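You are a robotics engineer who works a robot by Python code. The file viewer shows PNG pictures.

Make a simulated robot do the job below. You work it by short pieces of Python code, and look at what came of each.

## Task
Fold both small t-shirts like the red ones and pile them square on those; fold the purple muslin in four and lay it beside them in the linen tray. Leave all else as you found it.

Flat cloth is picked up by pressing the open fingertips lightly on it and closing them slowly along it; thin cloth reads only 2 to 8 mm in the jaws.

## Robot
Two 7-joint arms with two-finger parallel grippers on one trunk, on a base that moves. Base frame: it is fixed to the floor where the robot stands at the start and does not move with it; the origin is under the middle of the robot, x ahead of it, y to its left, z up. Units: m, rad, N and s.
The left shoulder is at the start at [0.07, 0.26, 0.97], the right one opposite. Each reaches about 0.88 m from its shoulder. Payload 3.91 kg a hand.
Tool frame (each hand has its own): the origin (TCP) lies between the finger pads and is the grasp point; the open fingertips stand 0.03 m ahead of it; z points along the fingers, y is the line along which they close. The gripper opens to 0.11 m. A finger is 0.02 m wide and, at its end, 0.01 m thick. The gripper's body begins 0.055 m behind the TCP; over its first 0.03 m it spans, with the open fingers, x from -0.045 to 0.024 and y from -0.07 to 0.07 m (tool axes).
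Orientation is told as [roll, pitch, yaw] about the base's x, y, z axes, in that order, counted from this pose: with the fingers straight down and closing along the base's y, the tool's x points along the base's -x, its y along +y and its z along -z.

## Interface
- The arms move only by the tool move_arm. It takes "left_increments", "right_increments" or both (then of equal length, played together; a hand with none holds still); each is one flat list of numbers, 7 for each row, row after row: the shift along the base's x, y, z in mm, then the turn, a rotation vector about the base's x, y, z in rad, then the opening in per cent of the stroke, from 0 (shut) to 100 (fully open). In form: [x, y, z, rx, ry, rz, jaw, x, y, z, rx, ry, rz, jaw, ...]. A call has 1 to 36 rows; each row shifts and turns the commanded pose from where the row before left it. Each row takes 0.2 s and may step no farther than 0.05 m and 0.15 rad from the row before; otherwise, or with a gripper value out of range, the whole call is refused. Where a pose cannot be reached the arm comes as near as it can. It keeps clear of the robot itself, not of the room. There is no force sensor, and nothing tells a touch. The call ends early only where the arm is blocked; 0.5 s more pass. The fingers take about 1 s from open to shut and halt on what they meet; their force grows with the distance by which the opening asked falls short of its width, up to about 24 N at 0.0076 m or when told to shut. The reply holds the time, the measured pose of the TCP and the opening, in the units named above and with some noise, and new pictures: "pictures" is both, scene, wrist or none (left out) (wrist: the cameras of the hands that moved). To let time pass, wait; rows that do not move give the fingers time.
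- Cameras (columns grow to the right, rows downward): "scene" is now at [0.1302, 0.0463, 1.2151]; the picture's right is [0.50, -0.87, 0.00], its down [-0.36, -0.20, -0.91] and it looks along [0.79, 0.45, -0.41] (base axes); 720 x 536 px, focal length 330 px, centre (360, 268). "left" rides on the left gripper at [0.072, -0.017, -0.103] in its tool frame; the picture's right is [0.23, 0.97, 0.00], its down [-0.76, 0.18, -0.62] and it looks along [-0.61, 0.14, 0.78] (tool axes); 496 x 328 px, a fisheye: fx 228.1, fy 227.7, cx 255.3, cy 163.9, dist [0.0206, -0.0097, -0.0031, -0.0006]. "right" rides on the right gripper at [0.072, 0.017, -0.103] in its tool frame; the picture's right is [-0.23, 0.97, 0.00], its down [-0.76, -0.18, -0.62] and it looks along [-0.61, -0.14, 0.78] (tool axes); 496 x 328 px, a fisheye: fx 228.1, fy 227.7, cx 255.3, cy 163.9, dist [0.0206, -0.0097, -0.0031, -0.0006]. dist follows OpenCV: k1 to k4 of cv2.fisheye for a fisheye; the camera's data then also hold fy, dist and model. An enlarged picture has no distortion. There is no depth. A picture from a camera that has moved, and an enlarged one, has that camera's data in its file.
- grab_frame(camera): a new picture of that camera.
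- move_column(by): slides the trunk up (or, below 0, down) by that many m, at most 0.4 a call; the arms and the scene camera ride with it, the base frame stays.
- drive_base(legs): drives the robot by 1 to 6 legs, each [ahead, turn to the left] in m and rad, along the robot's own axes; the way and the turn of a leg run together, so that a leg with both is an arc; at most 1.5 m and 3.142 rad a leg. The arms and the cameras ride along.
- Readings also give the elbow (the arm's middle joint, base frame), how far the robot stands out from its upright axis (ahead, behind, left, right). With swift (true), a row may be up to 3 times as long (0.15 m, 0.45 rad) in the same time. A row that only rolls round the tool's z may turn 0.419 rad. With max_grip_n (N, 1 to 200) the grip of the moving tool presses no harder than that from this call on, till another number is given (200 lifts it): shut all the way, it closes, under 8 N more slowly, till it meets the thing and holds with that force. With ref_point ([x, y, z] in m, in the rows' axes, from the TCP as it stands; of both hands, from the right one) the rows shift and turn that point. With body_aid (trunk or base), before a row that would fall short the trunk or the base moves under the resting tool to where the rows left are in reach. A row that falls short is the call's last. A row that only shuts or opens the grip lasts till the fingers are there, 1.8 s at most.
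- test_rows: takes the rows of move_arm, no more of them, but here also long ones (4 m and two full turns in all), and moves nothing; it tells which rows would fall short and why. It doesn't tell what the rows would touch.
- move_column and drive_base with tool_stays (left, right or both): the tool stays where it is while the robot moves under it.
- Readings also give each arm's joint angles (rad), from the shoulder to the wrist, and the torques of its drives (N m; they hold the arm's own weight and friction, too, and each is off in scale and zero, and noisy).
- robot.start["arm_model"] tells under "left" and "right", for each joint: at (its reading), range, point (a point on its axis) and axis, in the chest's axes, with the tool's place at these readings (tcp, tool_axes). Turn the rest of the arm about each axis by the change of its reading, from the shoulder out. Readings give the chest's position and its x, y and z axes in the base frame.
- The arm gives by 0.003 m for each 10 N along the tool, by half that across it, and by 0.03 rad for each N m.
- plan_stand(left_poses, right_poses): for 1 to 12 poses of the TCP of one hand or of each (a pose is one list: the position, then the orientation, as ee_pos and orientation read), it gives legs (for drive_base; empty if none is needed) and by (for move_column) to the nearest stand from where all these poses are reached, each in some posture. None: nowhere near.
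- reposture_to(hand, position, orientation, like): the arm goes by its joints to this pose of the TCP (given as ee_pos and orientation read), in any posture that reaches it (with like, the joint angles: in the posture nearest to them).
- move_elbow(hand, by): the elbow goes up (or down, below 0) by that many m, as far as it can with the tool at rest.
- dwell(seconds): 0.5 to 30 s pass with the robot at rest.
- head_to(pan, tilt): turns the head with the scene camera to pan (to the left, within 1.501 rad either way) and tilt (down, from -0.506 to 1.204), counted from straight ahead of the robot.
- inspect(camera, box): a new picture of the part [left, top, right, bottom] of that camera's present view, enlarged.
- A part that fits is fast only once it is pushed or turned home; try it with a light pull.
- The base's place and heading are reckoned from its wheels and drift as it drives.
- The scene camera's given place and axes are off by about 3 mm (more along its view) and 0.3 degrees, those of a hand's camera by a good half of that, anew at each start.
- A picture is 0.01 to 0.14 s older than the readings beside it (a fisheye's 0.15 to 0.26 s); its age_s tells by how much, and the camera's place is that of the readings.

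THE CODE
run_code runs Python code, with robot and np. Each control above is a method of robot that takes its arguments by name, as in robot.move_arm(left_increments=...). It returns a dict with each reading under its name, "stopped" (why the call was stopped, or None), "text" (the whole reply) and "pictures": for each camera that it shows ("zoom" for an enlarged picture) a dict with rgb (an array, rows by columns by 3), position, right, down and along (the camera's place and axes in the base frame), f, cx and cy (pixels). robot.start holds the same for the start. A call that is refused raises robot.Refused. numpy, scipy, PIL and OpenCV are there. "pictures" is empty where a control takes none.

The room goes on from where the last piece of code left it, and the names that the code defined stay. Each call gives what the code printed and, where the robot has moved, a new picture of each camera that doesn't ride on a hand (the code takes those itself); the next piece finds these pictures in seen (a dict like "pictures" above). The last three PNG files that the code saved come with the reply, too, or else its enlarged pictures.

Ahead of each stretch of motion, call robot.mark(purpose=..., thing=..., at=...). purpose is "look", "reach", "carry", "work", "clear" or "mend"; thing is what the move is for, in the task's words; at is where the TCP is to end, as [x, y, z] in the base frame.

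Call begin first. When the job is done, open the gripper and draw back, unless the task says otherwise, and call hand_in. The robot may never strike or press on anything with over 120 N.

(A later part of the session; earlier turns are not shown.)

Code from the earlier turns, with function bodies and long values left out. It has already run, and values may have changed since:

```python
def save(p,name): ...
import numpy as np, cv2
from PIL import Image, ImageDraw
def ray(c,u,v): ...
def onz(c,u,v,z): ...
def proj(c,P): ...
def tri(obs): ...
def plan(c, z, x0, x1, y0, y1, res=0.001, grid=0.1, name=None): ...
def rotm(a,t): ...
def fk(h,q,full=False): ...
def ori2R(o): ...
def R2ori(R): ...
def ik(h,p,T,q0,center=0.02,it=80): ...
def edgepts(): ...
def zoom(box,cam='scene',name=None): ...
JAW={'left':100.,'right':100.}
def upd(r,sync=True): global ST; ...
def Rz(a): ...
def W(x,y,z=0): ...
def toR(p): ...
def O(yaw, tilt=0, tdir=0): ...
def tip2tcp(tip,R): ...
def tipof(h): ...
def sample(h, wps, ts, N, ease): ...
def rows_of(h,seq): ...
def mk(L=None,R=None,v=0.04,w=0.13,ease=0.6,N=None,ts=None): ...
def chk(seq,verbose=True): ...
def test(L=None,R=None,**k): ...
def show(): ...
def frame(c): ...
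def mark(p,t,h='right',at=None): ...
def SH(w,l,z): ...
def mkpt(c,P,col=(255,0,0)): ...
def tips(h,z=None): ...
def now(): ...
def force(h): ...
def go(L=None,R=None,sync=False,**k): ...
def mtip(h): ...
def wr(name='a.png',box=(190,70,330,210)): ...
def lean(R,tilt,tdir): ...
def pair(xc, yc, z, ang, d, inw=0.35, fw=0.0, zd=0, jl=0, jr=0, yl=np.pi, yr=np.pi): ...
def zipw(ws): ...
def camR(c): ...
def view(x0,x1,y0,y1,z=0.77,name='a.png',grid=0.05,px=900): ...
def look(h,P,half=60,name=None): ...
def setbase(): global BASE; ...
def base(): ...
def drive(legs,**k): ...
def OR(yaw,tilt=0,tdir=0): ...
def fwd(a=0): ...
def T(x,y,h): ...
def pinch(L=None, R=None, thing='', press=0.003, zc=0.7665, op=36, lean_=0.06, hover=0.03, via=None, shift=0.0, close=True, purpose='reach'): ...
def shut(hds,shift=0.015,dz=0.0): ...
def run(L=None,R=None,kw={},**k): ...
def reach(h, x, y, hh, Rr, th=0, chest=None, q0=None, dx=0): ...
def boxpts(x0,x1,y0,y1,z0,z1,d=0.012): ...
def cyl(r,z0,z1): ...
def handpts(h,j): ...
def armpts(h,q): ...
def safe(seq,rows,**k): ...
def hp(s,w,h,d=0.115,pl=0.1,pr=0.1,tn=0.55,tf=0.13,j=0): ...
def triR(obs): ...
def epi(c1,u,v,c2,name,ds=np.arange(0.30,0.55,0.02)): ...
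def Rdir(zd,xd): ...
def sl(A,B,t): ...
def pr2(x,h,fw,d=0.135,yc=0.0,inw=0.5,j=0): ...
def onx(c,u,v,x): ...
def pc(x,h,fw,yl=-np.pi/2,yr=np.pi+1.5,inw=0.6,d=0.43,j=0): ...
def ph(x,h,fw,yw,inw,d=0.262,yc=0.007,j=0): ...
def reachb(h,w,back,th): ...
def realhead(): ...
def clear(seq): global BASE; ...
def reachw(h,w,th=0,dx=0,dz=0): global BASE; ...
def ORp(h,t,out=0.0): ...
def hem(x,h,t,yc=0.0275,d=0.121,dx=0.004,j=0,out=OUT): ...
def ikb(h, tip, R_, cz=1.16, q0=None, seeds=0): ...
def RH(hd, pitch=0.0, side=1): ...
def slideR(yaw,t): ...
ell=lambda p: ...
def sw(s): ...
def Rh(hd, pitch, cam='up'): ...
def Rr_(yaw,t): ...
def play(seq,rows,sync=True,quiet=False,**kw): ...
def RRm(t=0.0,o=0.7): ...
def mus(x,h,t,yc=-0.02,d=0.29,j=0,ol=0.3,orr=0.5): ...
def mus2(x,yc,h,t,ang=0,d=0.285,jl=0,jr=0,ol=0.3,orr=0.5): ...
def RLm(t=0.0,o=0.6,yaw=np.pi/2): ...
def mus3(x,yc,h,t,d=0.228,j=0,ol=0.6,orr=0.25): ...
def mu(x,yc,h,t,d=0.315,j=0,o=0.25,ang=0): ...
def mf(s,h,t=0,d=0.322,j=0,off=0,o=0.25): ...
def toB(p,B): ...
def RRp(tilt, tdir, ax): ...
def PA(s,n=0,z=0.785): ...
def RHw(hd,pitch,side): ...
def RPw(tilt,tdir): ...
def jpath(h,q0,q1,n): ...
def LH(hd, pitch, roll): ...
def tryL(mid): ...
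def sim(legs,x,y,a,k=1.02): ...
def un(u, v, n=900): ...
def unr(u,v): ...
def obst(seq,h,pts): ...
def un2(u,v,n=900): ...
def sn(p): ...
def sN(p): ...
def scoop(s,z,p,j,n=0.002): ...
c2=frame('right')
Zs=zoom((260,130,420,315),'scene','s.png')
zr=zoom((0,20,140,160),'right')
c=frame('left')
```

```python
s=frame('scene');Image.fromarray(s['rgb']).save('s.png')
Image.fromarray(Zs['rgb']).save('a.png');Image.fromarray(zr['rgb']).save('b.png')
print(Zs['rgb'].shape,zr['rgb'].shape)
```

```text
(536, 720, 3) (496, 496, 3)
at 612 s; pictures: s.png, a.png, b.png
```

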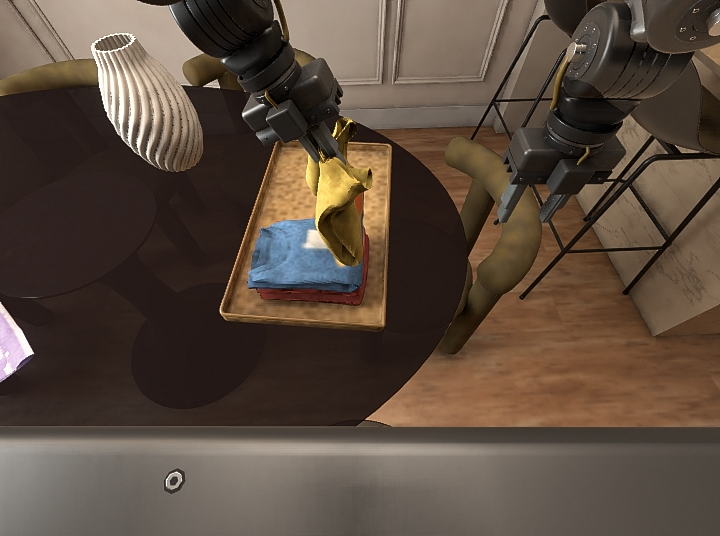

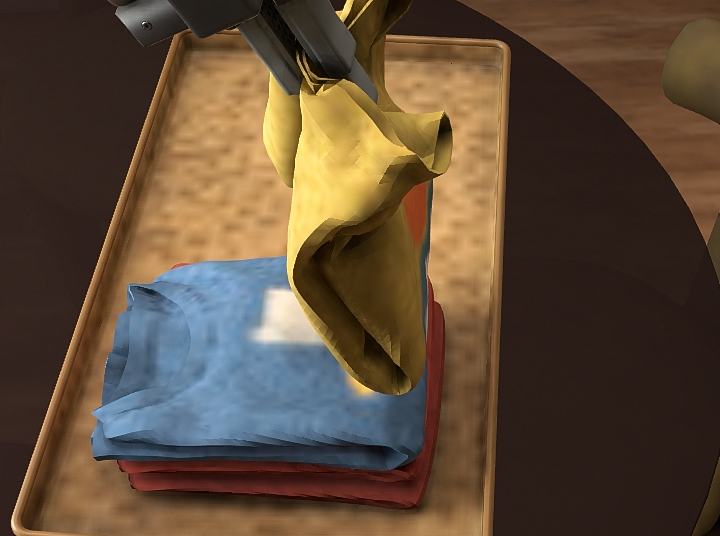

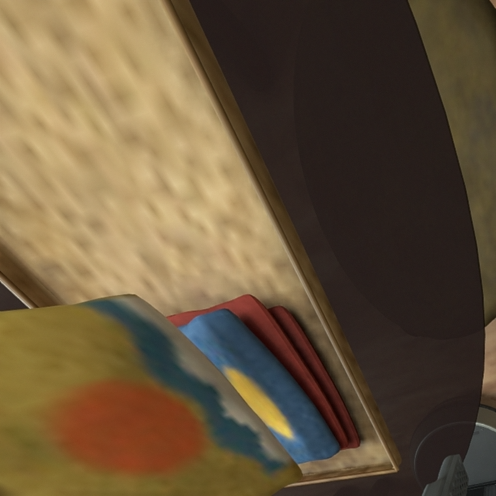

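```python
print(Zs.keys())
print('yellow near',triR([(Zs,400,393),(zr,302,475)]))
print('blue near fold',triR([(Zs,415,462),(zr,338,452)]))
print('red top near',triR([(Zs,424,481),(zr,348,446)]))
for z in (0.86,0.87,0.88,0.89): print(z,toR(onz(zr,135,295,z)),toR(onz(zr,302,475,z)))
for z in (0.835,0.845,0.855): print(z,'blue far',toR(onz(zr,222,310,z)),'near',toR(onz(zr,338,452,z)))
for z in (0.80,0.81,0.82): print(z,'red far',toR(onz(zr,248,295,z)),'near',toR(onz(zr,348,446,z)))
show()
```

```text
dict_keys(['position', 'right', 'down', 'along', 'f', 'cx', 'cy', 'age_s', 'rgb'])
yellow near (array([0.4229, 0.0081, 0.8899]), [0.0024, 0.0024])
blue near fold (array([0.4168, 0.0013, 0.8233]), [0.0004, 0.0004])
red top near (array([ 0.4148, -0.0036,  0.8034]), [0.0018, 0.0018])
0.86 [0.5966 0.044  0.86  ] [0.41   0.0389 0.86  ]
0.87 [0.5934 0.0326 0.87  ] [0.4139 0.0277 0.87  ]
0.88 [0.5903 0.0212 0.88  ] [0.4178 0.0165 0.88  ]
0.89 [0.5871 0.0098 0.89  ] [0.4217 0.0053 0.89  ]
0.835 blue far [0.5773 0.0035 0.835 ] near [ 0.4207 -0.0083  0.835 ]
0.845 blue far [ 0.5751 -0.0055  0.845 ] near [ 0.4239 -0.0169  0.845 ]
0.855 blue far [ 0.5729 -0.0145  0.855 ] near [ 0.4271 -0.0255  0.855 ]
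0.8 red far [ 0.5887 -0.003   0.8   ] near [0.4148 0.0008 0.8   ]
0.81 red far [ 0.5864 -0.0109  0.81  ] near [ 0.4178 -0.0072  0.81  ]
0.82 red far [ 0.5841 -0.0187  0.82  ] near [ 0.4209 -0.0151  0.82  ]
left tip [ 1.6706 -0.6083  1.0305] robot [0.496  0.0271] ori [0.471, 0.001, -2.487] grip 0.0058 q [ 1.98  0.41 -1.73  1.84 -0.97  0.44 -0.04]
right tip [ 1.8097 -0.8416  0.9903] robot [ 0.4406 -0.2389] ori [0.0, 0.001, -2.397] grip 0.0495 q [ 2.26  0.59 -2.09  2.18 -1.16  0.4  -0.04]
at 612 s; pictures: none, as the robot has not moved
```

```python
mark('carry','yellow t-shirt',at=W(0.494,0.185,0.875))
r=run(L=[(W(0.493,0.034,0.985),RHw(-1.66,1.08,1),0),(W(0.493,0.070,0.970),RHw(-1.655,0.95,1),0),(W(0.493,0.108,0.940),RHw(-1.645,0.72,1),0)],v=0.022,w=0.10)
show()
Zs=zoom((215,150,415,330),'scene','a.png');zr=zoom((150,100,400,328),'right','b.png')
```

```text
left rows 8 max err 0.0000 0.000 min margin 0.51 at 0 q end [ 1.56  0.82 -1.62  1.93 -0.76  0.38 -0.4 ]
hand gap 0.174 arm gap 0.208 lowest body z 0.943
t 614.3 err mm {'left': [3.3, -0.4, 0.7]}
left tip [ 1.6171 -0.551   0.9407] robot [0.4953 0.1055] ori [0.85, 0.007, -2.474] grip 0.0062 q [ 1.65  0.81 -1.76  1.93 -0.64  0.39 -0.37]
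right tip [ 1.8098 -0.8421  0.9903] robot [ 0.4403 -0.2393] ori [0.0, 0.001, -2.397] grip 0.0495 q [ 2.26  0.59 -2.09  2.18 -1.16  0.4  -0.04]
at 615 s; pictures: scene, a.png, b.png
```

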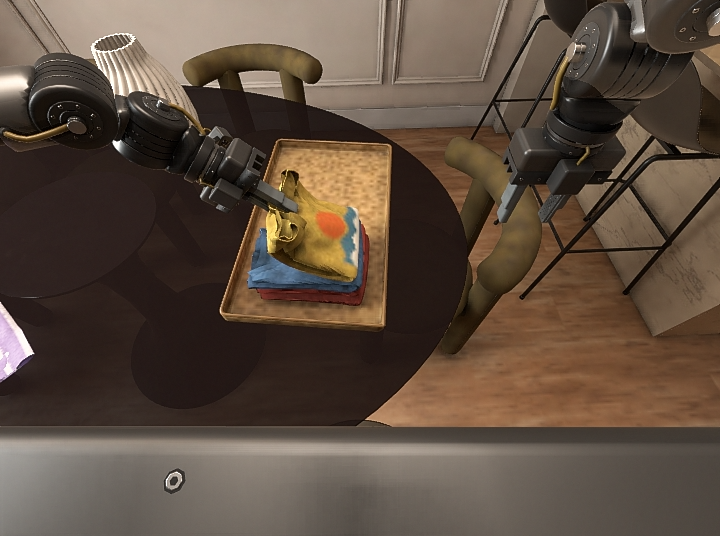

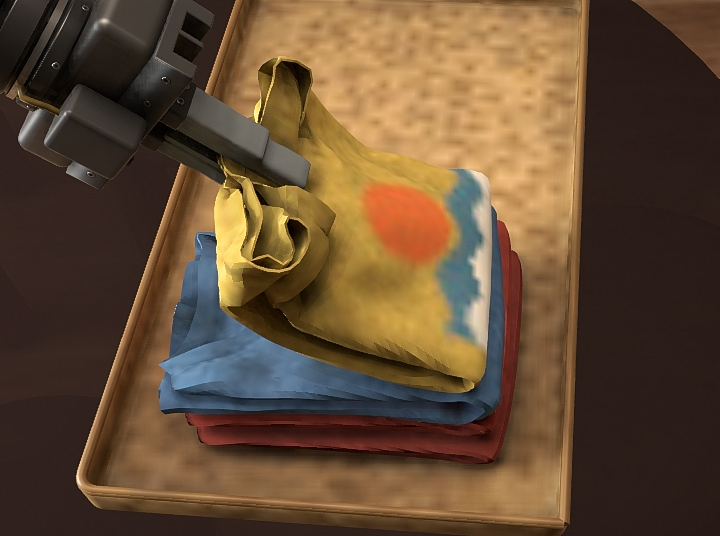

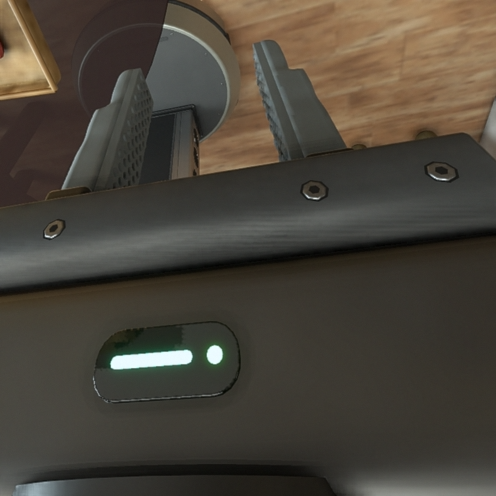

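```python
zr=zoom((20,0,190,170),'right','b.png')
for z in (0.845,0.855,0.865): print(z,toR(onz(Zs,484,385,z)),toR(onz(Zs,487,175,z)))
print('blue',toR(onz(Zs,492,415,0.825)),toR(onz(Zs,160,410,0.825)),toR(onz(Zs,197,235,0.84)))
```

```text
0.845 [0.4253 0.0054 0.845 ] [0.5962 0.0042 0.845 ]
0.855 [0.4193 0.0053 0.855 ] [0.5868 0.0041 0.855 ]
0.865 [0.4134 0.0051 0.865 ] [0.5775 0.004  0.865 ]
blue [0.4157 0.0006 0.825 ] [0.4192 0.2059 0.825 ] [0.5462 0.2    0.84  ]
at 615 s; pictures: b.png
```

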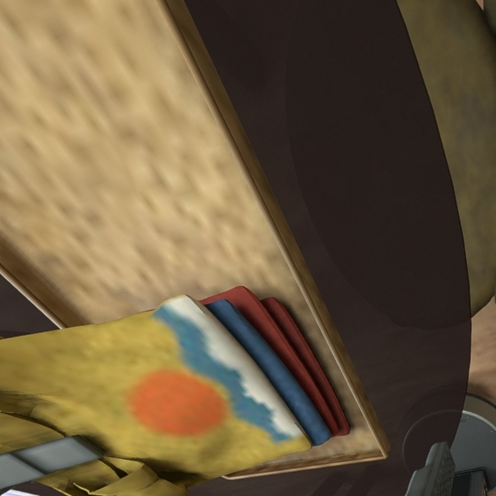

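```python
r=run(L=[(W(0.494,0.136,0.902),RHw(-1.635,0.48,1),0),(W(0.494,0.152,0.868),RHw(-1.62,0.27,1),0)],v=0.018,w=0.09)
show()
Zs=zoom((215,150,415,330),'scene','a.png');zl=frame('left');Image.fromarray(zl['rgb']).resize((992,656)).save('b.png')
```

```text
left rows 6 max err 0.0000 0.000 min margin 0.60 at 0 q end [ 1.09  0.94 -1.48  1.69 -0.42  0.71 -0.72]
hand gap 0.310 arm gap 0.362 lowest body z 0.823
t 616.5 err mm {'left': [1.3, 0.7, -1.6]}
left tip [ 1.586  -0.5169  0.8663] robot [0.4955 0.1516] ori [1.297, 0.003, -2.448] grip 0.0061 q [ 1.23  0.94 -1.73  1.7  -0.23  0.72 -0.64]
right tip [ 1.8096 -0.8418  0.9904] robot [ 0.4404 -0.2389] ori [0.0, 0.001, -2.397] grip 0.0495 q [ 2.26  0.59 -2.09  2.18 -1.16  0.4  -0.04]
at 617 s; pictures: scene, a.png, b.png
```

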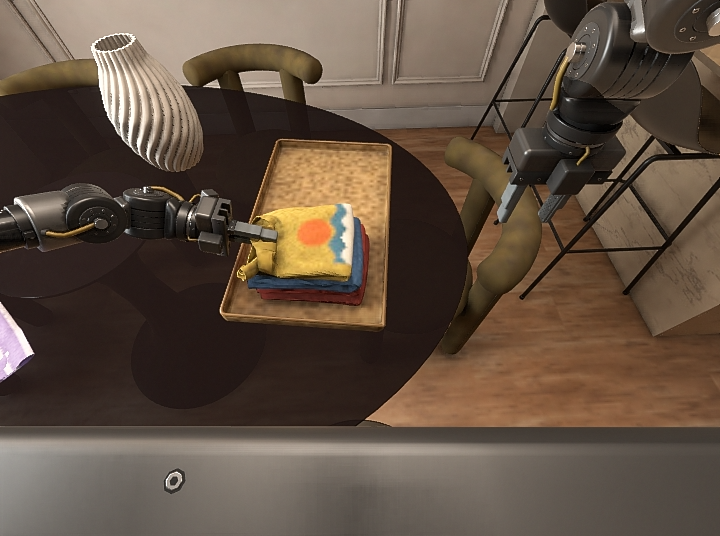

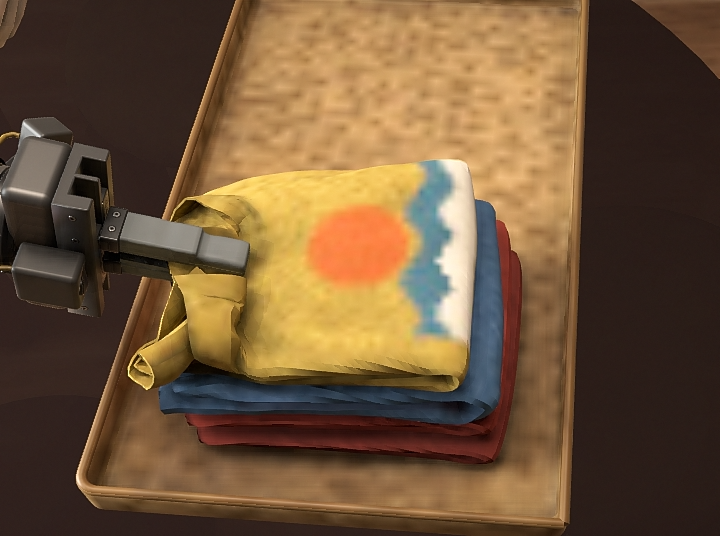

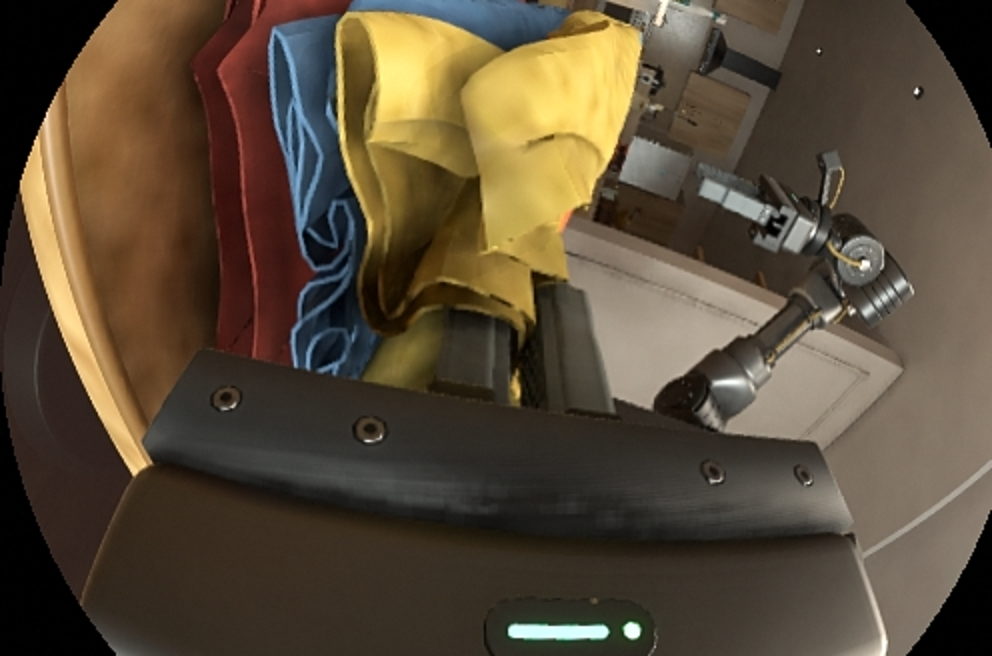

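```python
mark('clear','yellow t-shirt',at=W(0.494,0.28,0.92))
R_=RHw(-1.62,0.27,1);t=tipof('left')
upv=np.cross(R_[:,2],R_[:,0]);upv=upv if upv[2]>0 else -upv
print(toR(t),upv)
r=run(L=[(t+0.011*upv+(W(0,-0.004)-W(0,0)),R_,27)],ts=[0,3],ease=0)
show()
Zs=zoom((215,150,415,330),'scene','a.png');zl=frame('left');Image.fromarray(zl['rgb']).resize((992,656)).save('b.png')
```

```text
[0.494 0.152 0.868] [ 0.1706 -0.2051  0.9638]
left rows 3 max err 0.0000 0.000 min margin 0.79 at 2 q end [ 1.16  0.94 -1.57  1.72 -0.35  0.7  -0.66]
hand gap 0.353 arm gap 0.390 lowest body z 0.827
t 618.0 err mm {'left': [1.0, 0.8, -1.1]}
left tip [ 1.5901 -0.5221  0.8775] robot [0.495 0.145] ori [1.301, -0.004, -2.45] grip 0.0299 q [ 1.24  0.94 -1.72  1.72 -0.24  0.71 -0.61]
right tip [ 1.8096 -0.8419  0.9904] robot [ 0.4403 -0.239 ] ori [0.0, 0.001, -2.397] grip 0.0495 q [ 2.26  0.59 -2.09  2.18 -1.16  0.4  -0.04]
at 618 s; pictures: scene, a.png, b.png
```

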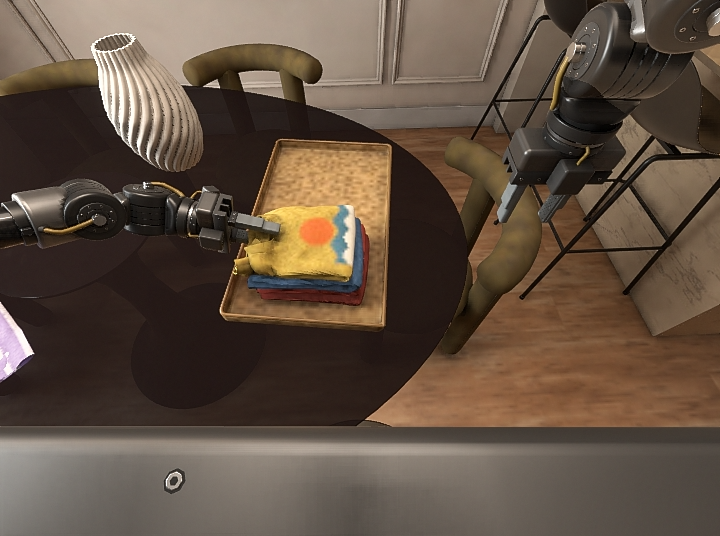

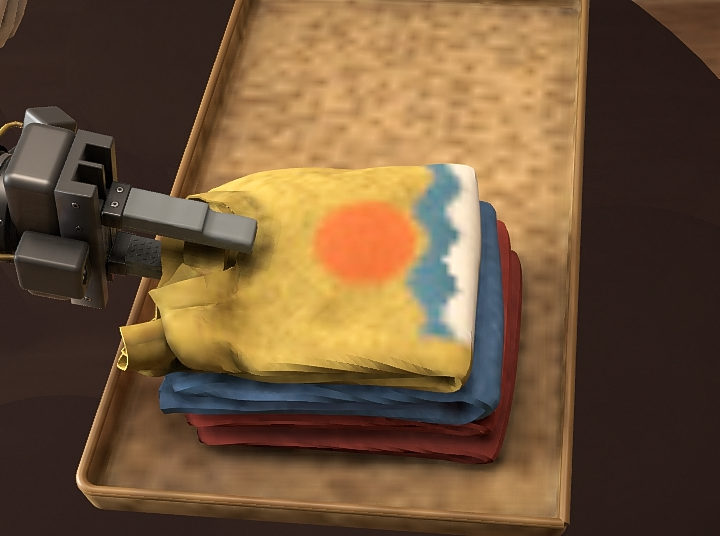

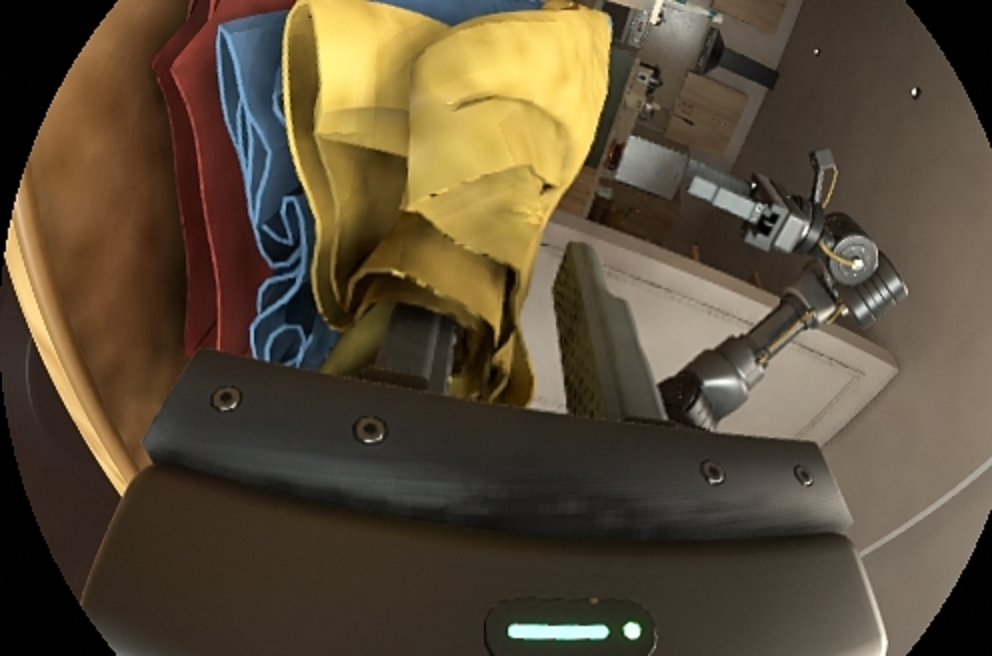

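```python
t=toR(tipof('left'))
r=run(L=[(W(t[0]+0.001,t[1]+0.045,t[2]+0.003),R_,27),(W(t[0]+0.003,t[1]+0.09,t[2]+0.008),R_,27),(W(t[0]+0.004,t[1]+0.115,t[2]+0.04),RHw(-1.62,0.45,1),27)],v=0.02,w=0.09)
show()
Zs=zoom((215,150,415,330),'scene','a.png');zl=frame('left');Image.fromarray(zl['rgb']).resize((992,656)).save('b.png')
```

```text
left rows 7 max err 0.0000 0.000 min margin 0.74 at 6 q end [ 1.34  1.11 -1.53  1.67 -0.73  0.83 -0.8 ]
hand gap 0.364 arm gap 0.390 lowest body z 0.834
t 620.1 err mm {'left': [0.7, 1.2, -2.0]}
left tip [ 1.5151 -0.4341  0.9166] robot [0.4992 0.2605] ori [1.118, -0.002, -2.446] grip 0.0299 q [ 1.53  1.12 -1.84  1.69 -0.51  0.85 -0.7 ]
right tip [ 1.8094 -0.842   0.9905] robot [ 0.4401 -0.239 ] ori [0.0, 0.001, -2.397] grip 0.0495 q [ 2.26  0.59 -2.09  2.18 -1.16  0.4  -0.05]
at 620 s; pictures: scene, a.png, b.png
```

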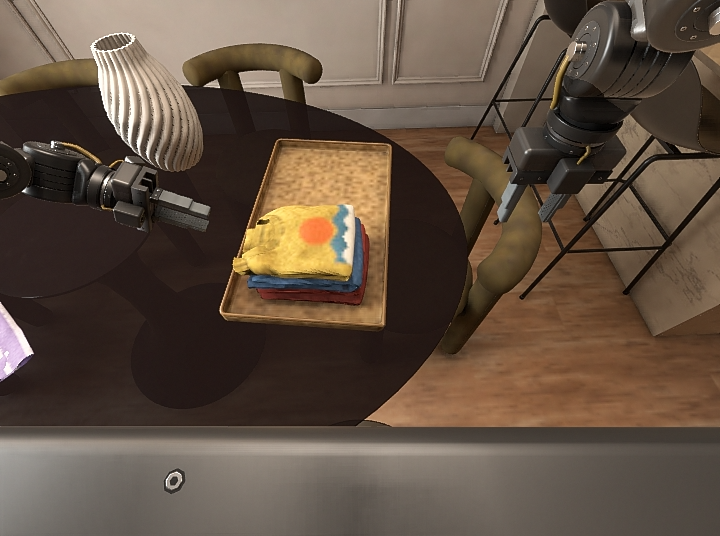

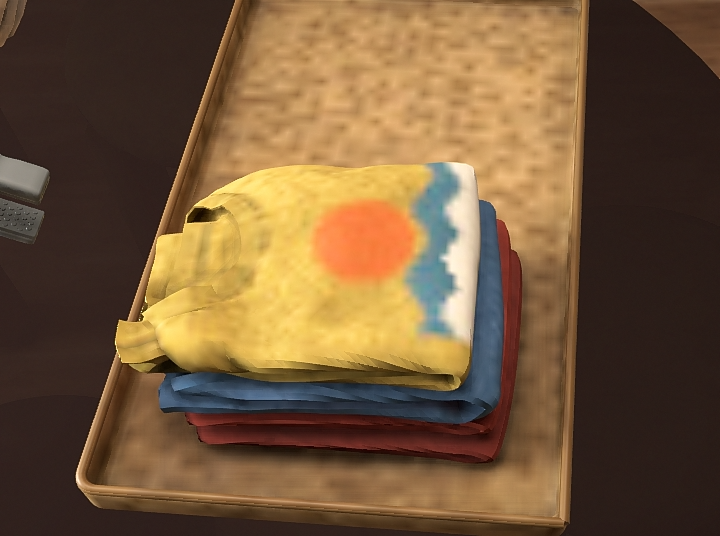

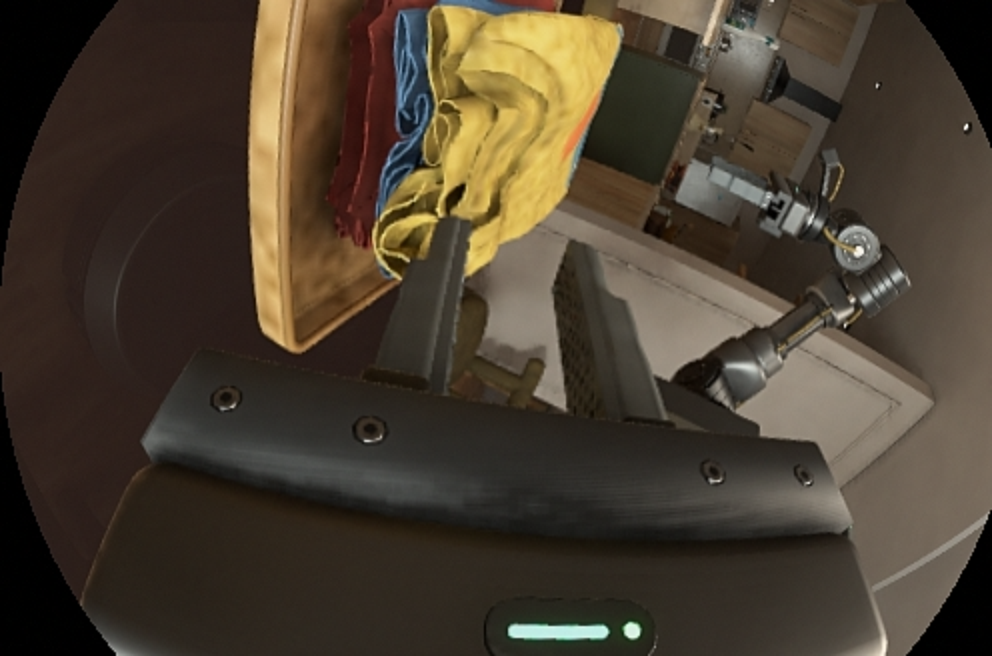

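```python
zl=zoom((160,0,330,150),'left');im=Image.fromarray(zl['rgb']);im=im.resize((im.width*2,im.height*2),Image.LANCZOS).rotate(90,expand=True);im.save('b.png')
Zs=zoom((225,195,375,310),'scene','a.png')
Z=view(0.36,0.66,-0.05,0.27,0.865,'c.png',0.05)
```

```text
at 620 s; pictures: b.png, a.png, c.png
```

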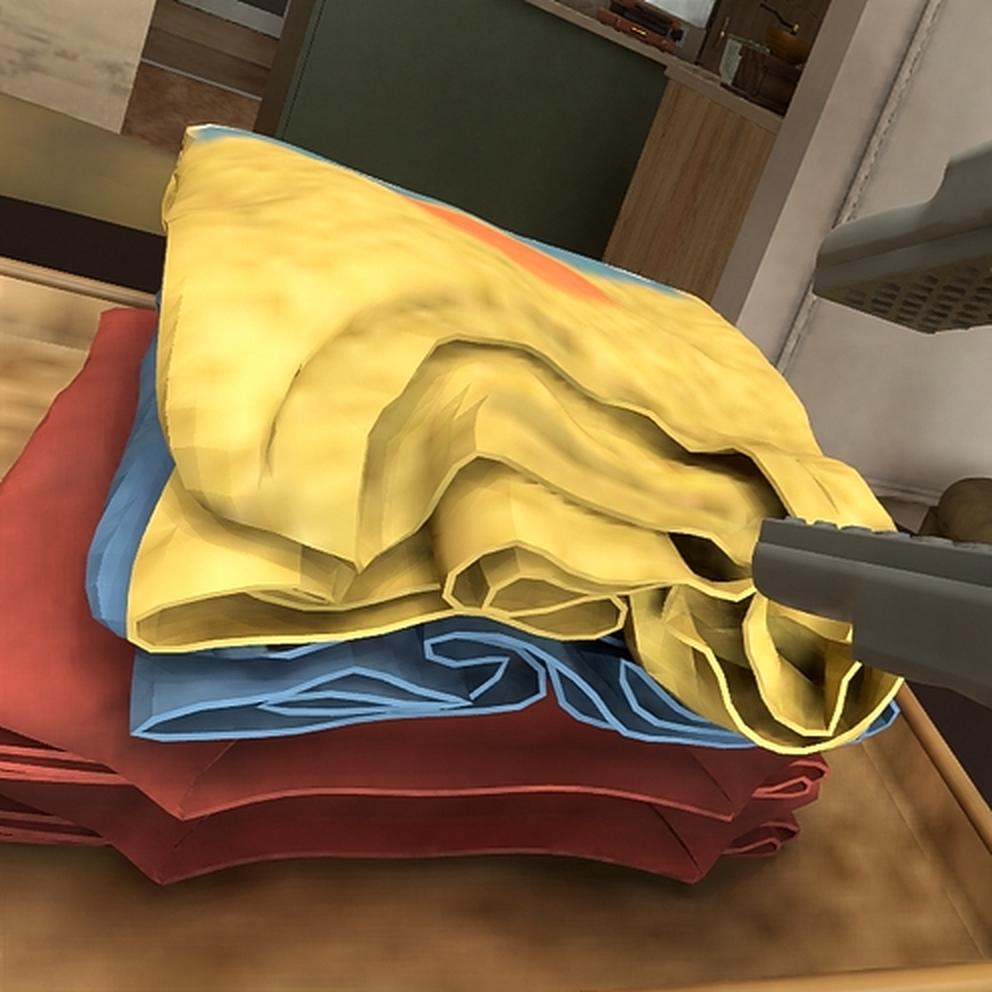

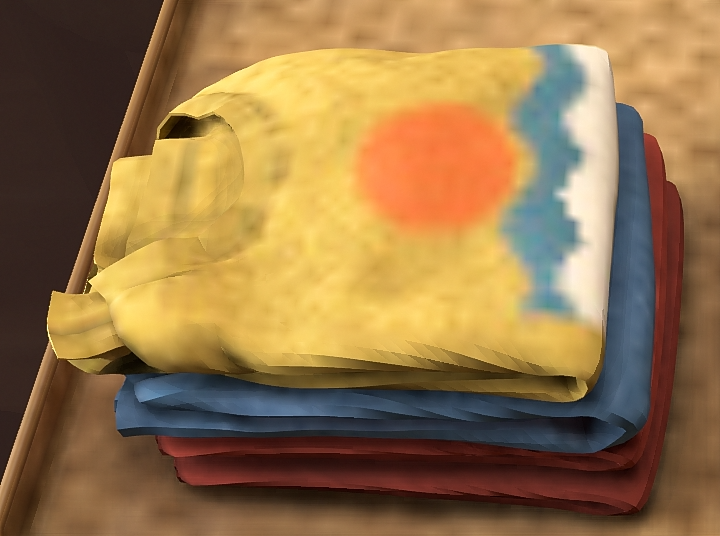

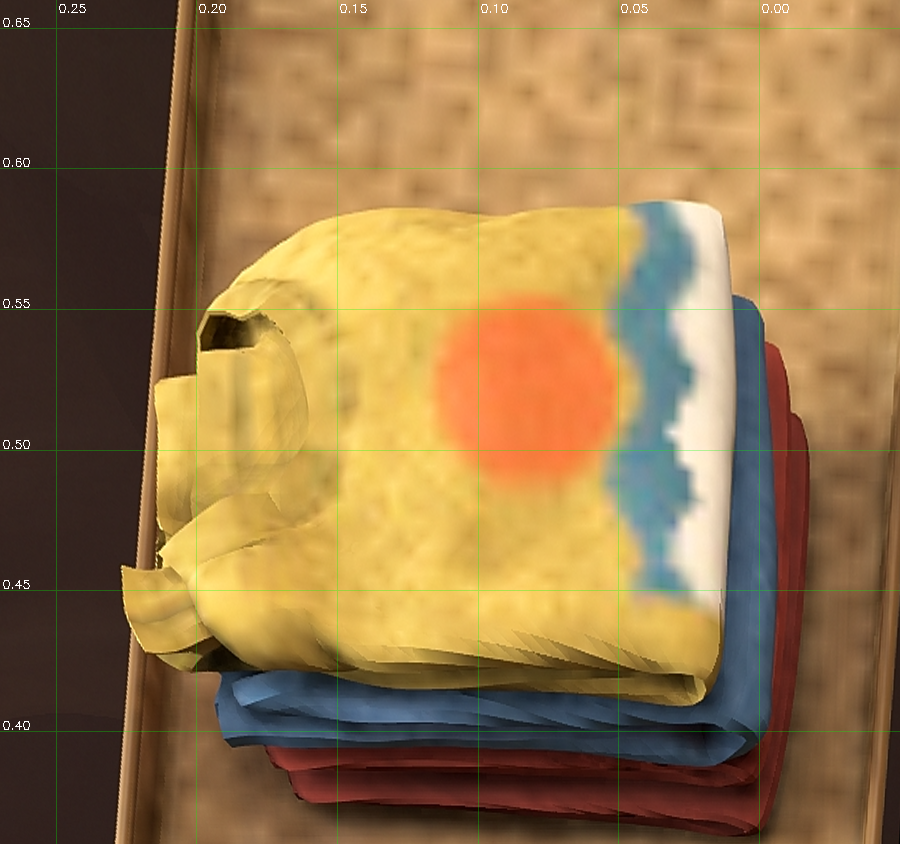

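```python
S0=frame('scene')
Z=view(0.15,0.95,-0.35,0.45,0.764,'a.png',0.05)
Z=view(0.55,0.92,-0.12,0.27,0.794,'b.png',0.05)
mark('look','purple muslin',at=mtip('left'))
r=robot.head_to(pan=1.05,tilt=0.85);upd(r,False)
S1=frame('scene')
print(r['text'][:1500])
```

```text
time: 621.8
left_ee_pos: [1.4982, -0.4132, 0.9294]
left_orientation: [1.12, -0.004, -2.449]
left_grip_width: 0.0299
left_joint angles: [1.531, 1.114, -1.843, 1.691, -0.511, 0.857, -0.705]
left_joint torques: [13.97, 1.24, 11.48, 0.39, 1.26, 0.52, -0.1]
left_elbow: [1.1238, -0.3506, 1.1397]
right_ee_pos: [1.8096, -0.8418, 1.0204]
right_orientation: [0.0, 0.001, -2.397]
right_grip_width: 0.0495
right_joint angles: [2.258, 0.588, -2.089, 2.18, -1.162, 0.4, -0.047]
right_joint torques: [20.17, -3.06, 3.8, -4.18, 0.04, -0.13, -0.01]
right_elbow: [1.8742, -1.0704, 1.3528]
trunk travel left (down, up): [-0.668, 0.272]
robot x, y, heading: [1.3249, -0.9686, 0.745]
stands out: [0.605, 0.284, 0.66, 0.525]
chest position: [1.3246, -0.9629, 1.1573]
chest axes: [[0.7365, 0.6765, -0.0002], [-0.6765, 0.7365, -0.0001], [0.0001, 0.0002, 1.0]]
head pan, tilt: [1.051, 0.848]
at 622 s; pictures: scene, a.png, b.png
```

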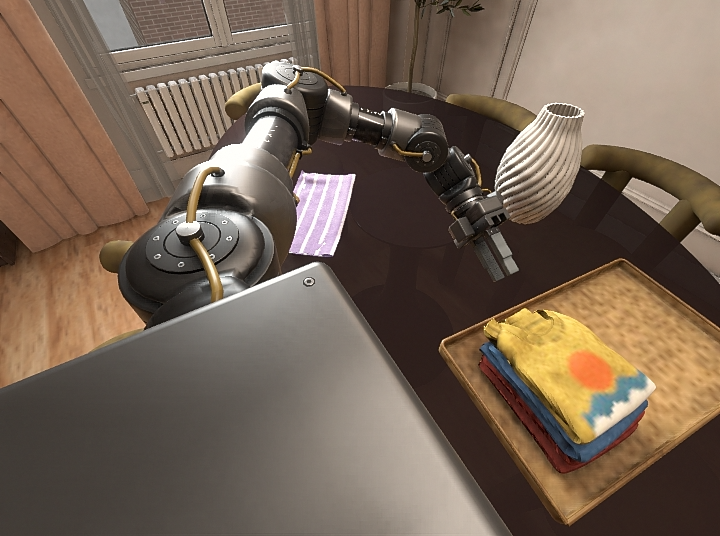

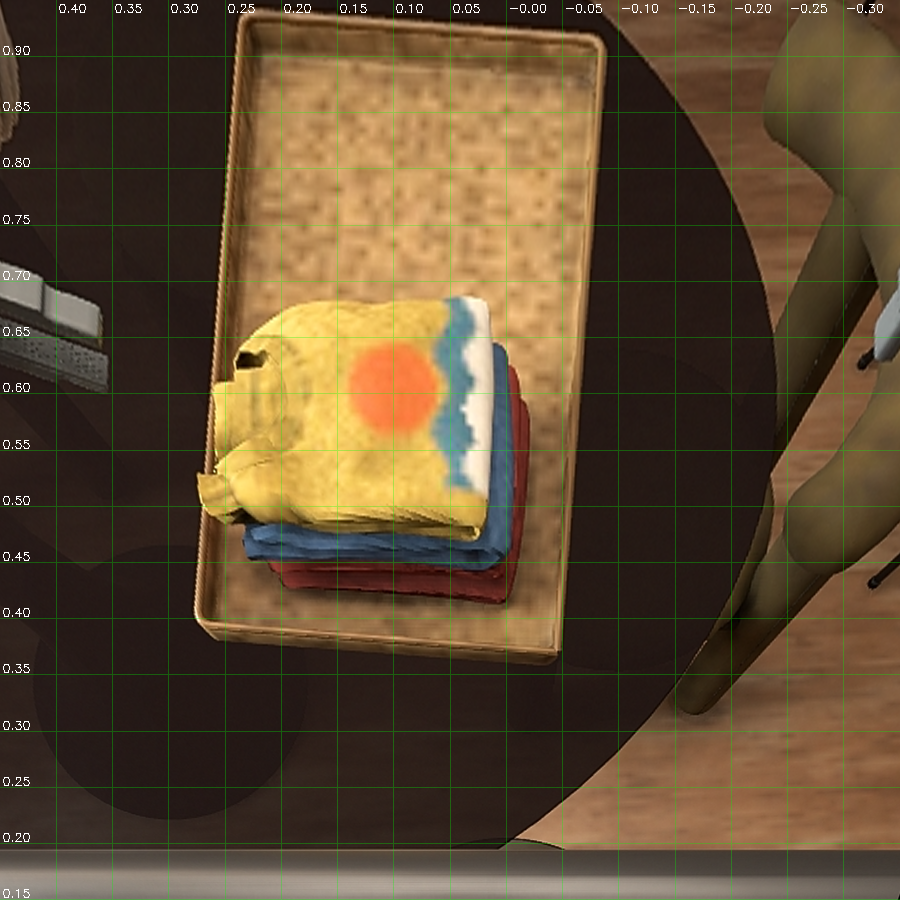

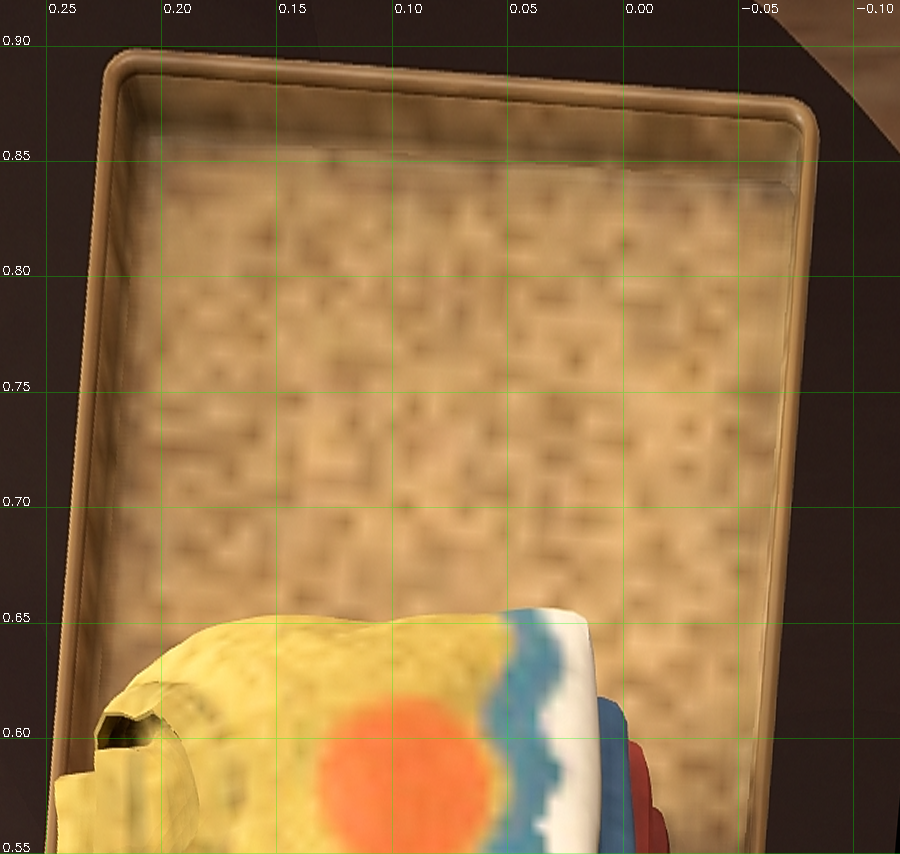

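```python
Zm=zoom((270,160,380,270),'scene','a.png')
for n,(u,v) in dict(nearR=(333,255),nearL=(289,252),farR=(355,175),farL=(302,171)).items(): print(n,onz(S1,u,v,0.768))
print('tray corners world',[np.round(W(*p)[:2],3) for p in ((0.888,0.22),(0.868,-0.075),(0.37,0.258),(0.345,-0.043))])
print('edge',[np.round(W(*p)[:2],3) for p in ((0.2,0.0),(0.235,-0.05),(0.28,-0.1),(0.345,-0.15),(0.43,-0.2))])
```

```text
nearR [ 1.1525 -0.3135  0.768 ]
nearL [ 1.0415 -0.328   0.768 ]
farR [1.1242 0.0435 0.768 ]
farL [0.9505 0.0278 0.768 ]
tray corners world [array([ 1.829, -0.201]), array([ 2.014, -0.432]), array([ 1.422, -0.523]), array([ 1.607, -0.762])]
edge [array([ 1.471, -0.828]), array([ 1.531, -0.842]), array([ 1.598, -0.848]), array([ 1.679, -0.841]), array([ 1.776, -0.82 ])]
at 622 s; pictures: a.png
```

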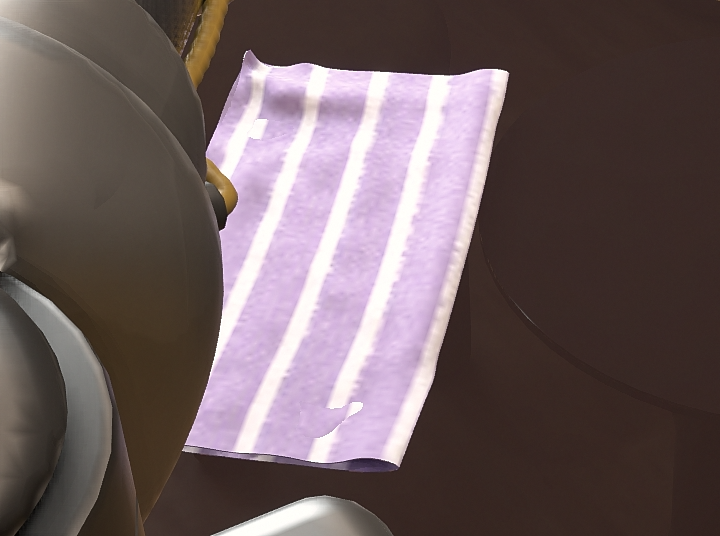

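```python
def Rloc(h,t,o,ang):
    return Rz(ang)@Rz(-base()[1])@ORp(h,t,o)
def pairm(x,y,z,t,ang,d=0.15,o=0.25,cz=1.157):
    e=np.array([-np.sin(ang),np.cos(ang)])*d/2;out=[]
    for h,s in(('left',1),('right',-1)):
        R_=Rloc(h,t,o,ang);b=ikb(h,[x+s*e[0],y+s*e[1],z],R_,cz)
        out.append('%.2f/e%.2f'%(b[0],b[1][3]) if b else '    -     ')
    return ' '.join(out)
for cz in(1.157,1.08):
  print('cz',cz)
  for x in(0.62,0.68,0.72,0.76,0.80):
    print('low ',x,[pairm(x,0.03,0.78,t,-0.06,cz=cz) for t in(0,0.2,0.4,0.6)])
  for x in(0.62,0.68,0.74,0.80):
    print('high',x,[pairm(x,0.03,1.12,t,-0.06,cz=cz) for t in(0.2,0.4,0.6,0.8)])
  for x in(0.5,0.6):
    print('carry',x,[pairm(x,0.03,1.25,t,-0.06,cz=cz) for t in(0.2,0.4,0.6,0.8)])
  print('pinch',[pairm(0.62,y,0.765,0.05,a,cz=cz) for y,a in((0.12,-0.2),(0.06,-0.3),(0,-0.4))])
```

```text
cz 1.157
low  0.62 ['0.44/e1.12 0.44/e1.13', '0.49/e1.39 0.47/e1.37', '0.55/e1.58 0.48/e1.55', '0.64/e1.72 0.50/e1.66']
low  0.68 ['0.38/e0.61 0.32/e0.63', '0.48/e1.02 0.47/e1.01', '0.57/e1.29 0.52/e1.26', '0.70/e1.47 0.59/e1.41']
low  0.72 ['    -          -     ', '0.47/e0.64 0.37/e0.65', '0.59/e1.04 0.52/e1.01', '0.73/e1.27 0.60/e1.22']
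low  0.76 ['    -          -     ', '    -          -     ', '0.52/e0.69 0.40/e0.67', '0.67/e1.03 0.52/e0.98']
low  0.8 ['    -          -     ', '    -          -     ', '0.02/e0.31     -     ', '0.54/e0.70 0.40/e0.64']
high 0.62 ['0.39/e1.36 0.40/e1.35', '0.40/e1.59 0.40/e1.57', '0.41/e1.79 0.39/e1.74', '0.40/e1.96 0.36/e1.89']
high 0.68 ['0.38/e0.97 0.40/e0.97', '0.40/e1.28 0.39/e1.26', '0.42/e1.52 0.39/e1.48', '0.43/e1.71 0.38/e1.65']
high 0.74 ['    -          -     ', '0.40/e0.85 0.37/e0.83', '0.42/e1.19 0.39/e1.15', '0.46/e1.43 0.39/e1.36']
high 0.8 ['    -          -     ', '    -          -     ', '0.44/e0.70 0.32/e0.64', '0.49/e1.07 0.42/e0.99']
carry 0.5 ['0.35/e1.59 0.37/e1.57', '0.33/e1.78 0.34/e1.74', '0.32/e1.96 0.32/e1.90', '0.30/e2.13 0.29/e2.05']
carry 0.6 ['0.32/e1.12 0.38/e1.11', '0.36/e1.38 0.36/e1.35', '0.36/e1.61 0.35/e1.56', '0.35/e1.80 0.33/e1.73']
pinch ['0.44/e1.10 0.34/e1.04', '0.44/e0.97 0.44/e1.26', '0.41/e0.76 0.45/e1.43']
cz 1.08
low  0.62 ['0.42/e1.23 0.43/e1.24', '0.46/e1.48 0.45/e1.47', '0.49/e1.68 0.45/e1.65', '0.52/e1.82 0.42/e1.77']
low  0.68 ['0.41/e0.75 0.37/e0.78', '0.45/e1.13 0.44/e1.13', '0.50/e1.38 0.46/e1.36', '0.57/e1.57 0.48/e1.52']
low  0.72 ['    -      0.02/e0.51', '0.44/e0.80 0.41/e0.80', '0.51/e1.15 0.47/e1.12', '0.60/e1.37 0.52/e1.32']
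low  0.76 ['    -          -     ', '0.14/e0.47 0.16/e0.48', '0.52/e0.84 0.44/e0.81', '0.63/e1.14 0.55/e1.10']
low  0.8 ['    -          -     ', '    -          -     ', '0.35/e0.44 0.23/e0.43', '0.59/e0.85 0.45/e0.80']
high 0.62 ['0.38/e1.18 0.39/e1.17', '0.38/e1.43 0.38/e1.41', '0.38/e1.65 0.37/e1.61', '0.38/e1.84 0.35/e1.77']
high 0.68 ['0.11/e0.79 0.16/e0.79', '0.38/e1.10 0.37/e1.07', '0.39/e1.38 0.37/e1.33', '0.40/e1.59 0.36/e1.53']
high 0.74 ['    -          -     ', '0.19/e0.65 0.17/e0.65', '0.39/e1.01 0.36/e0.96', '0.42/e1.30 0.37/e1.23']
high 0.8 ['    -          -     ', '    -          -     ', '0.23/e0.52 0.12/e0.51', '0.44/e0.90 0.38/e0.80']
carry 0.5 ['0.21/e1.32 0.22/e1.30', '0.23/e1.53 0.22/e1.48', '0.24/e1.72 0.21/e1.66', '0.24/e1.91 0.19/e1.83']
carry 0.6 ['    -      0.04/e0.88', '0.35/e1.09 0.34/e1.06', '0.33/e1.36 0.32/e1.30', '0.32/e1.59 0.30/e1.51']
pinch ['0.41/e1.22 0.36/e1.17', '0.42/e1.11 0.43/e1.38', '0.42/e0.92 0.43/e1.53']
at 622 s; pictures: none, as the robot has not moved
```

```python
c=frame('right');Image.fromarray(c['rgb']).resize((992,656)).save('a.png')
zc=zoom((150,80,290,200),'right')
im=zc['rgb'].copy()
for z,col in((0.764,(255,0,0)),(0.25,(0,255,0))):
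    for (x,y) in [(0,0),(0.05,0),(0,-0.05),(0,0.05),(-0.05,0),(0,-0.1),(-0.1,0),(0.1,0)]:
        u,v=proj(zc,W(x,y,z));cv2.circle(im,(int(u),int(v)),2,col,-1);cv2.putText(im,'%g,%g'%(x*100,y*100),(int(u)+3,int(v)),0,.3,col,1)
Image.fromarray(im).resize((im.shape[1]*2,im.shape[0]*2)).save('b.png')
```

```text
at 622 s; pictures: a.png, b.png
```

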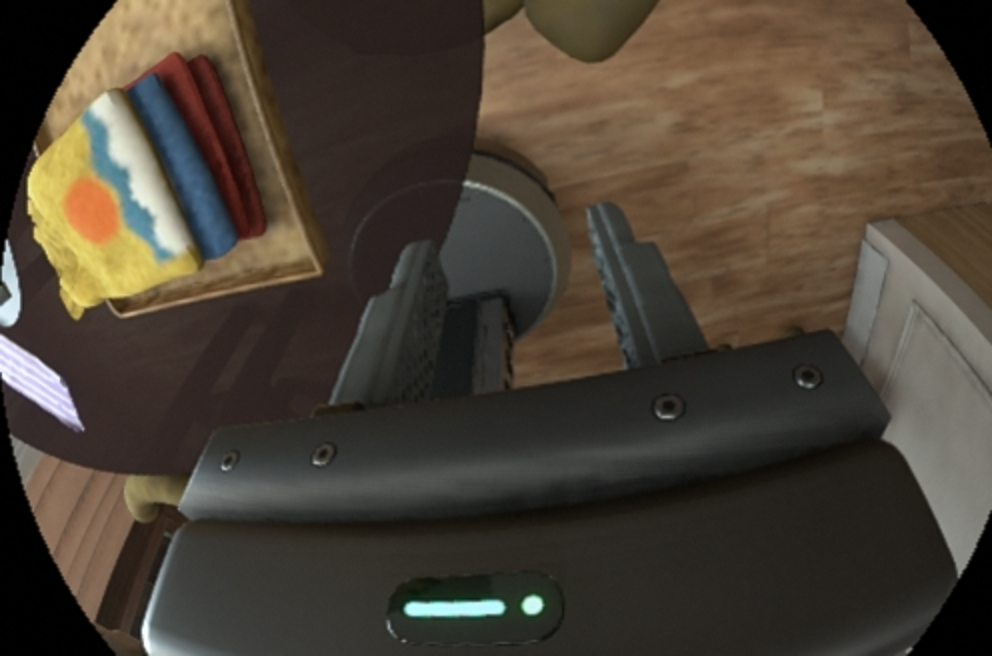

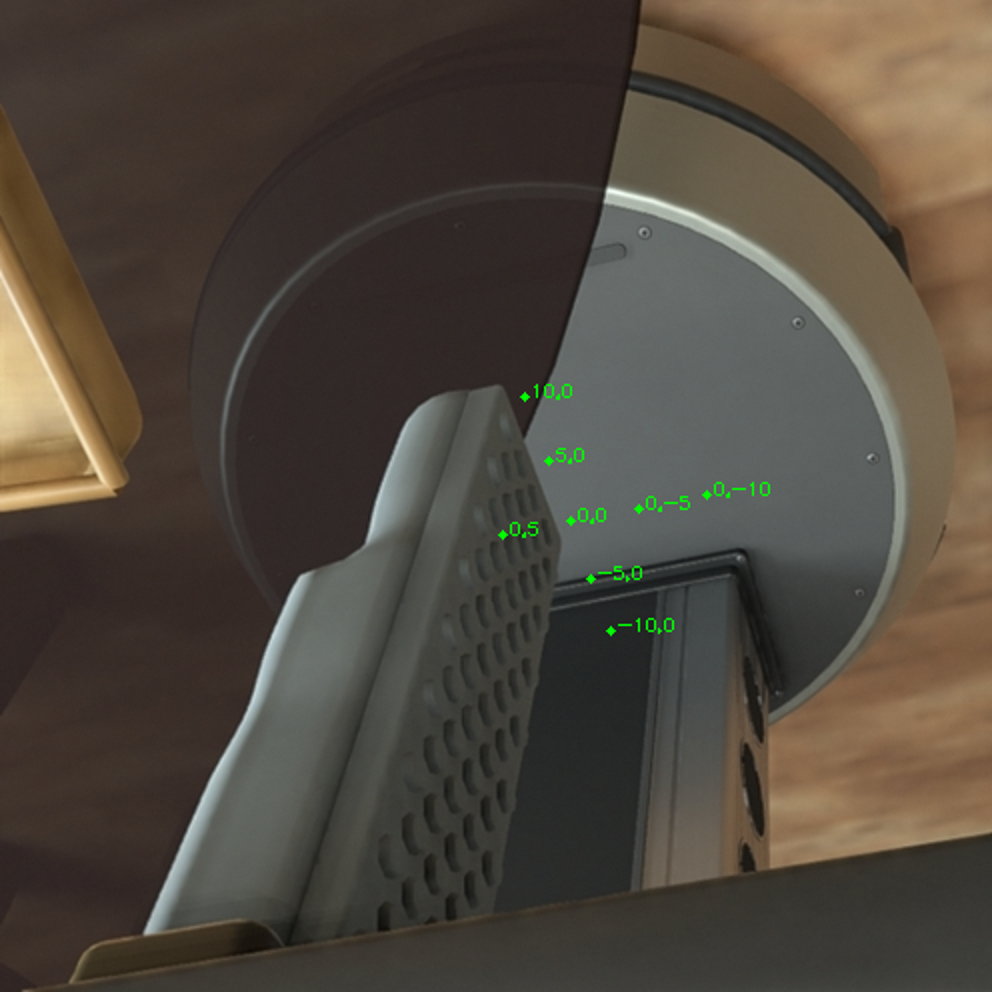

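```python
mark('reach','purple muslin',at=[1.14,-0.32,0.795])
L=[(W(0.485,0.255,0.985),Rz(-0.2)@ORp('left',0.1,0.25),42)]
R=[(W(0.46,-0.06,0.985),Rz(-0.2)@ORp('right',0.1,0.25),42)]
seq,rows=mk(L,R,v=0.04,w=0.14);chk(seq);clear(seq)
print(len(rows['left']))
```

```text
left rows 16 max err 0.0000 0.000 min margin 0.32 at 13 q end [ 2.11  0.82 -1.96  2.03 -1.14  0.37  1.07]
right rows 16 max err 0.0000 0.000 min margin 0.32 at 0 q end [ 2.09  0.33 -1.86  2.11 -1.02  0.17  2.04]
hand gap 0.243 arm gap 0.292 lowest body z 0.896
16
at 622 s; pictures: none, as the robot has not moved
```

```python
r=safe(seq,rows);show()
r=drive([[0.03,0.0],[0.094,1.155]])
r=robot.head_to(pan=0.1,tilt=1.0);upd(r,False)
print(base(),JAW)
```

```text
left rows 16 max err 0.0000 0.000 min margin 0.32 at 13 q end [ 2.11  0.82 -1.96  2.03 -1.14  0.37  1.07]
right rows 16 max err 0.0000 0.000 min margin 0.32 at 0 q end [ 2.09  0.33 -1.86  2.11 -1.02  0.17  2.04]
hand gap 0.243 arm gap 0.292 lowest body z 0.896
t 625.6 err mm {'left': [1.0, 0.2, 1.1], 'right': [2.1, -0.7, -0.9]}
left tip [ 1.5094 -0.4477  0.9861] robot [0.4859 0.2544] ori [0.102, -0.251, -1.03] grip 0.0459 q [ 1.99  0.84 -1.78  2.02 -1.27  0.35  1.05]
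right tip [ 1.7051 -0.6973  0.9841] robot [ 0.4612 -0.0619] ori [-0.103, -0.253, 2.12] grip 0.0472 q [ 2.08  0.33 -1.85  2.12 -1.04  0.16  2.04]
t 629.5 base [1.3685, -0.8601, 1.944] (array([ 1.3666, -0.8589,  1.157 ]), np.float64(1.94079182760529))
(array([ 1.3666, -0.8589,  1.157 ]), np.float64(1.94079182760529)) {'left': np.float64(42.0), 'right': np.float64(42.0)}
at 631 s; pictures: scene
```

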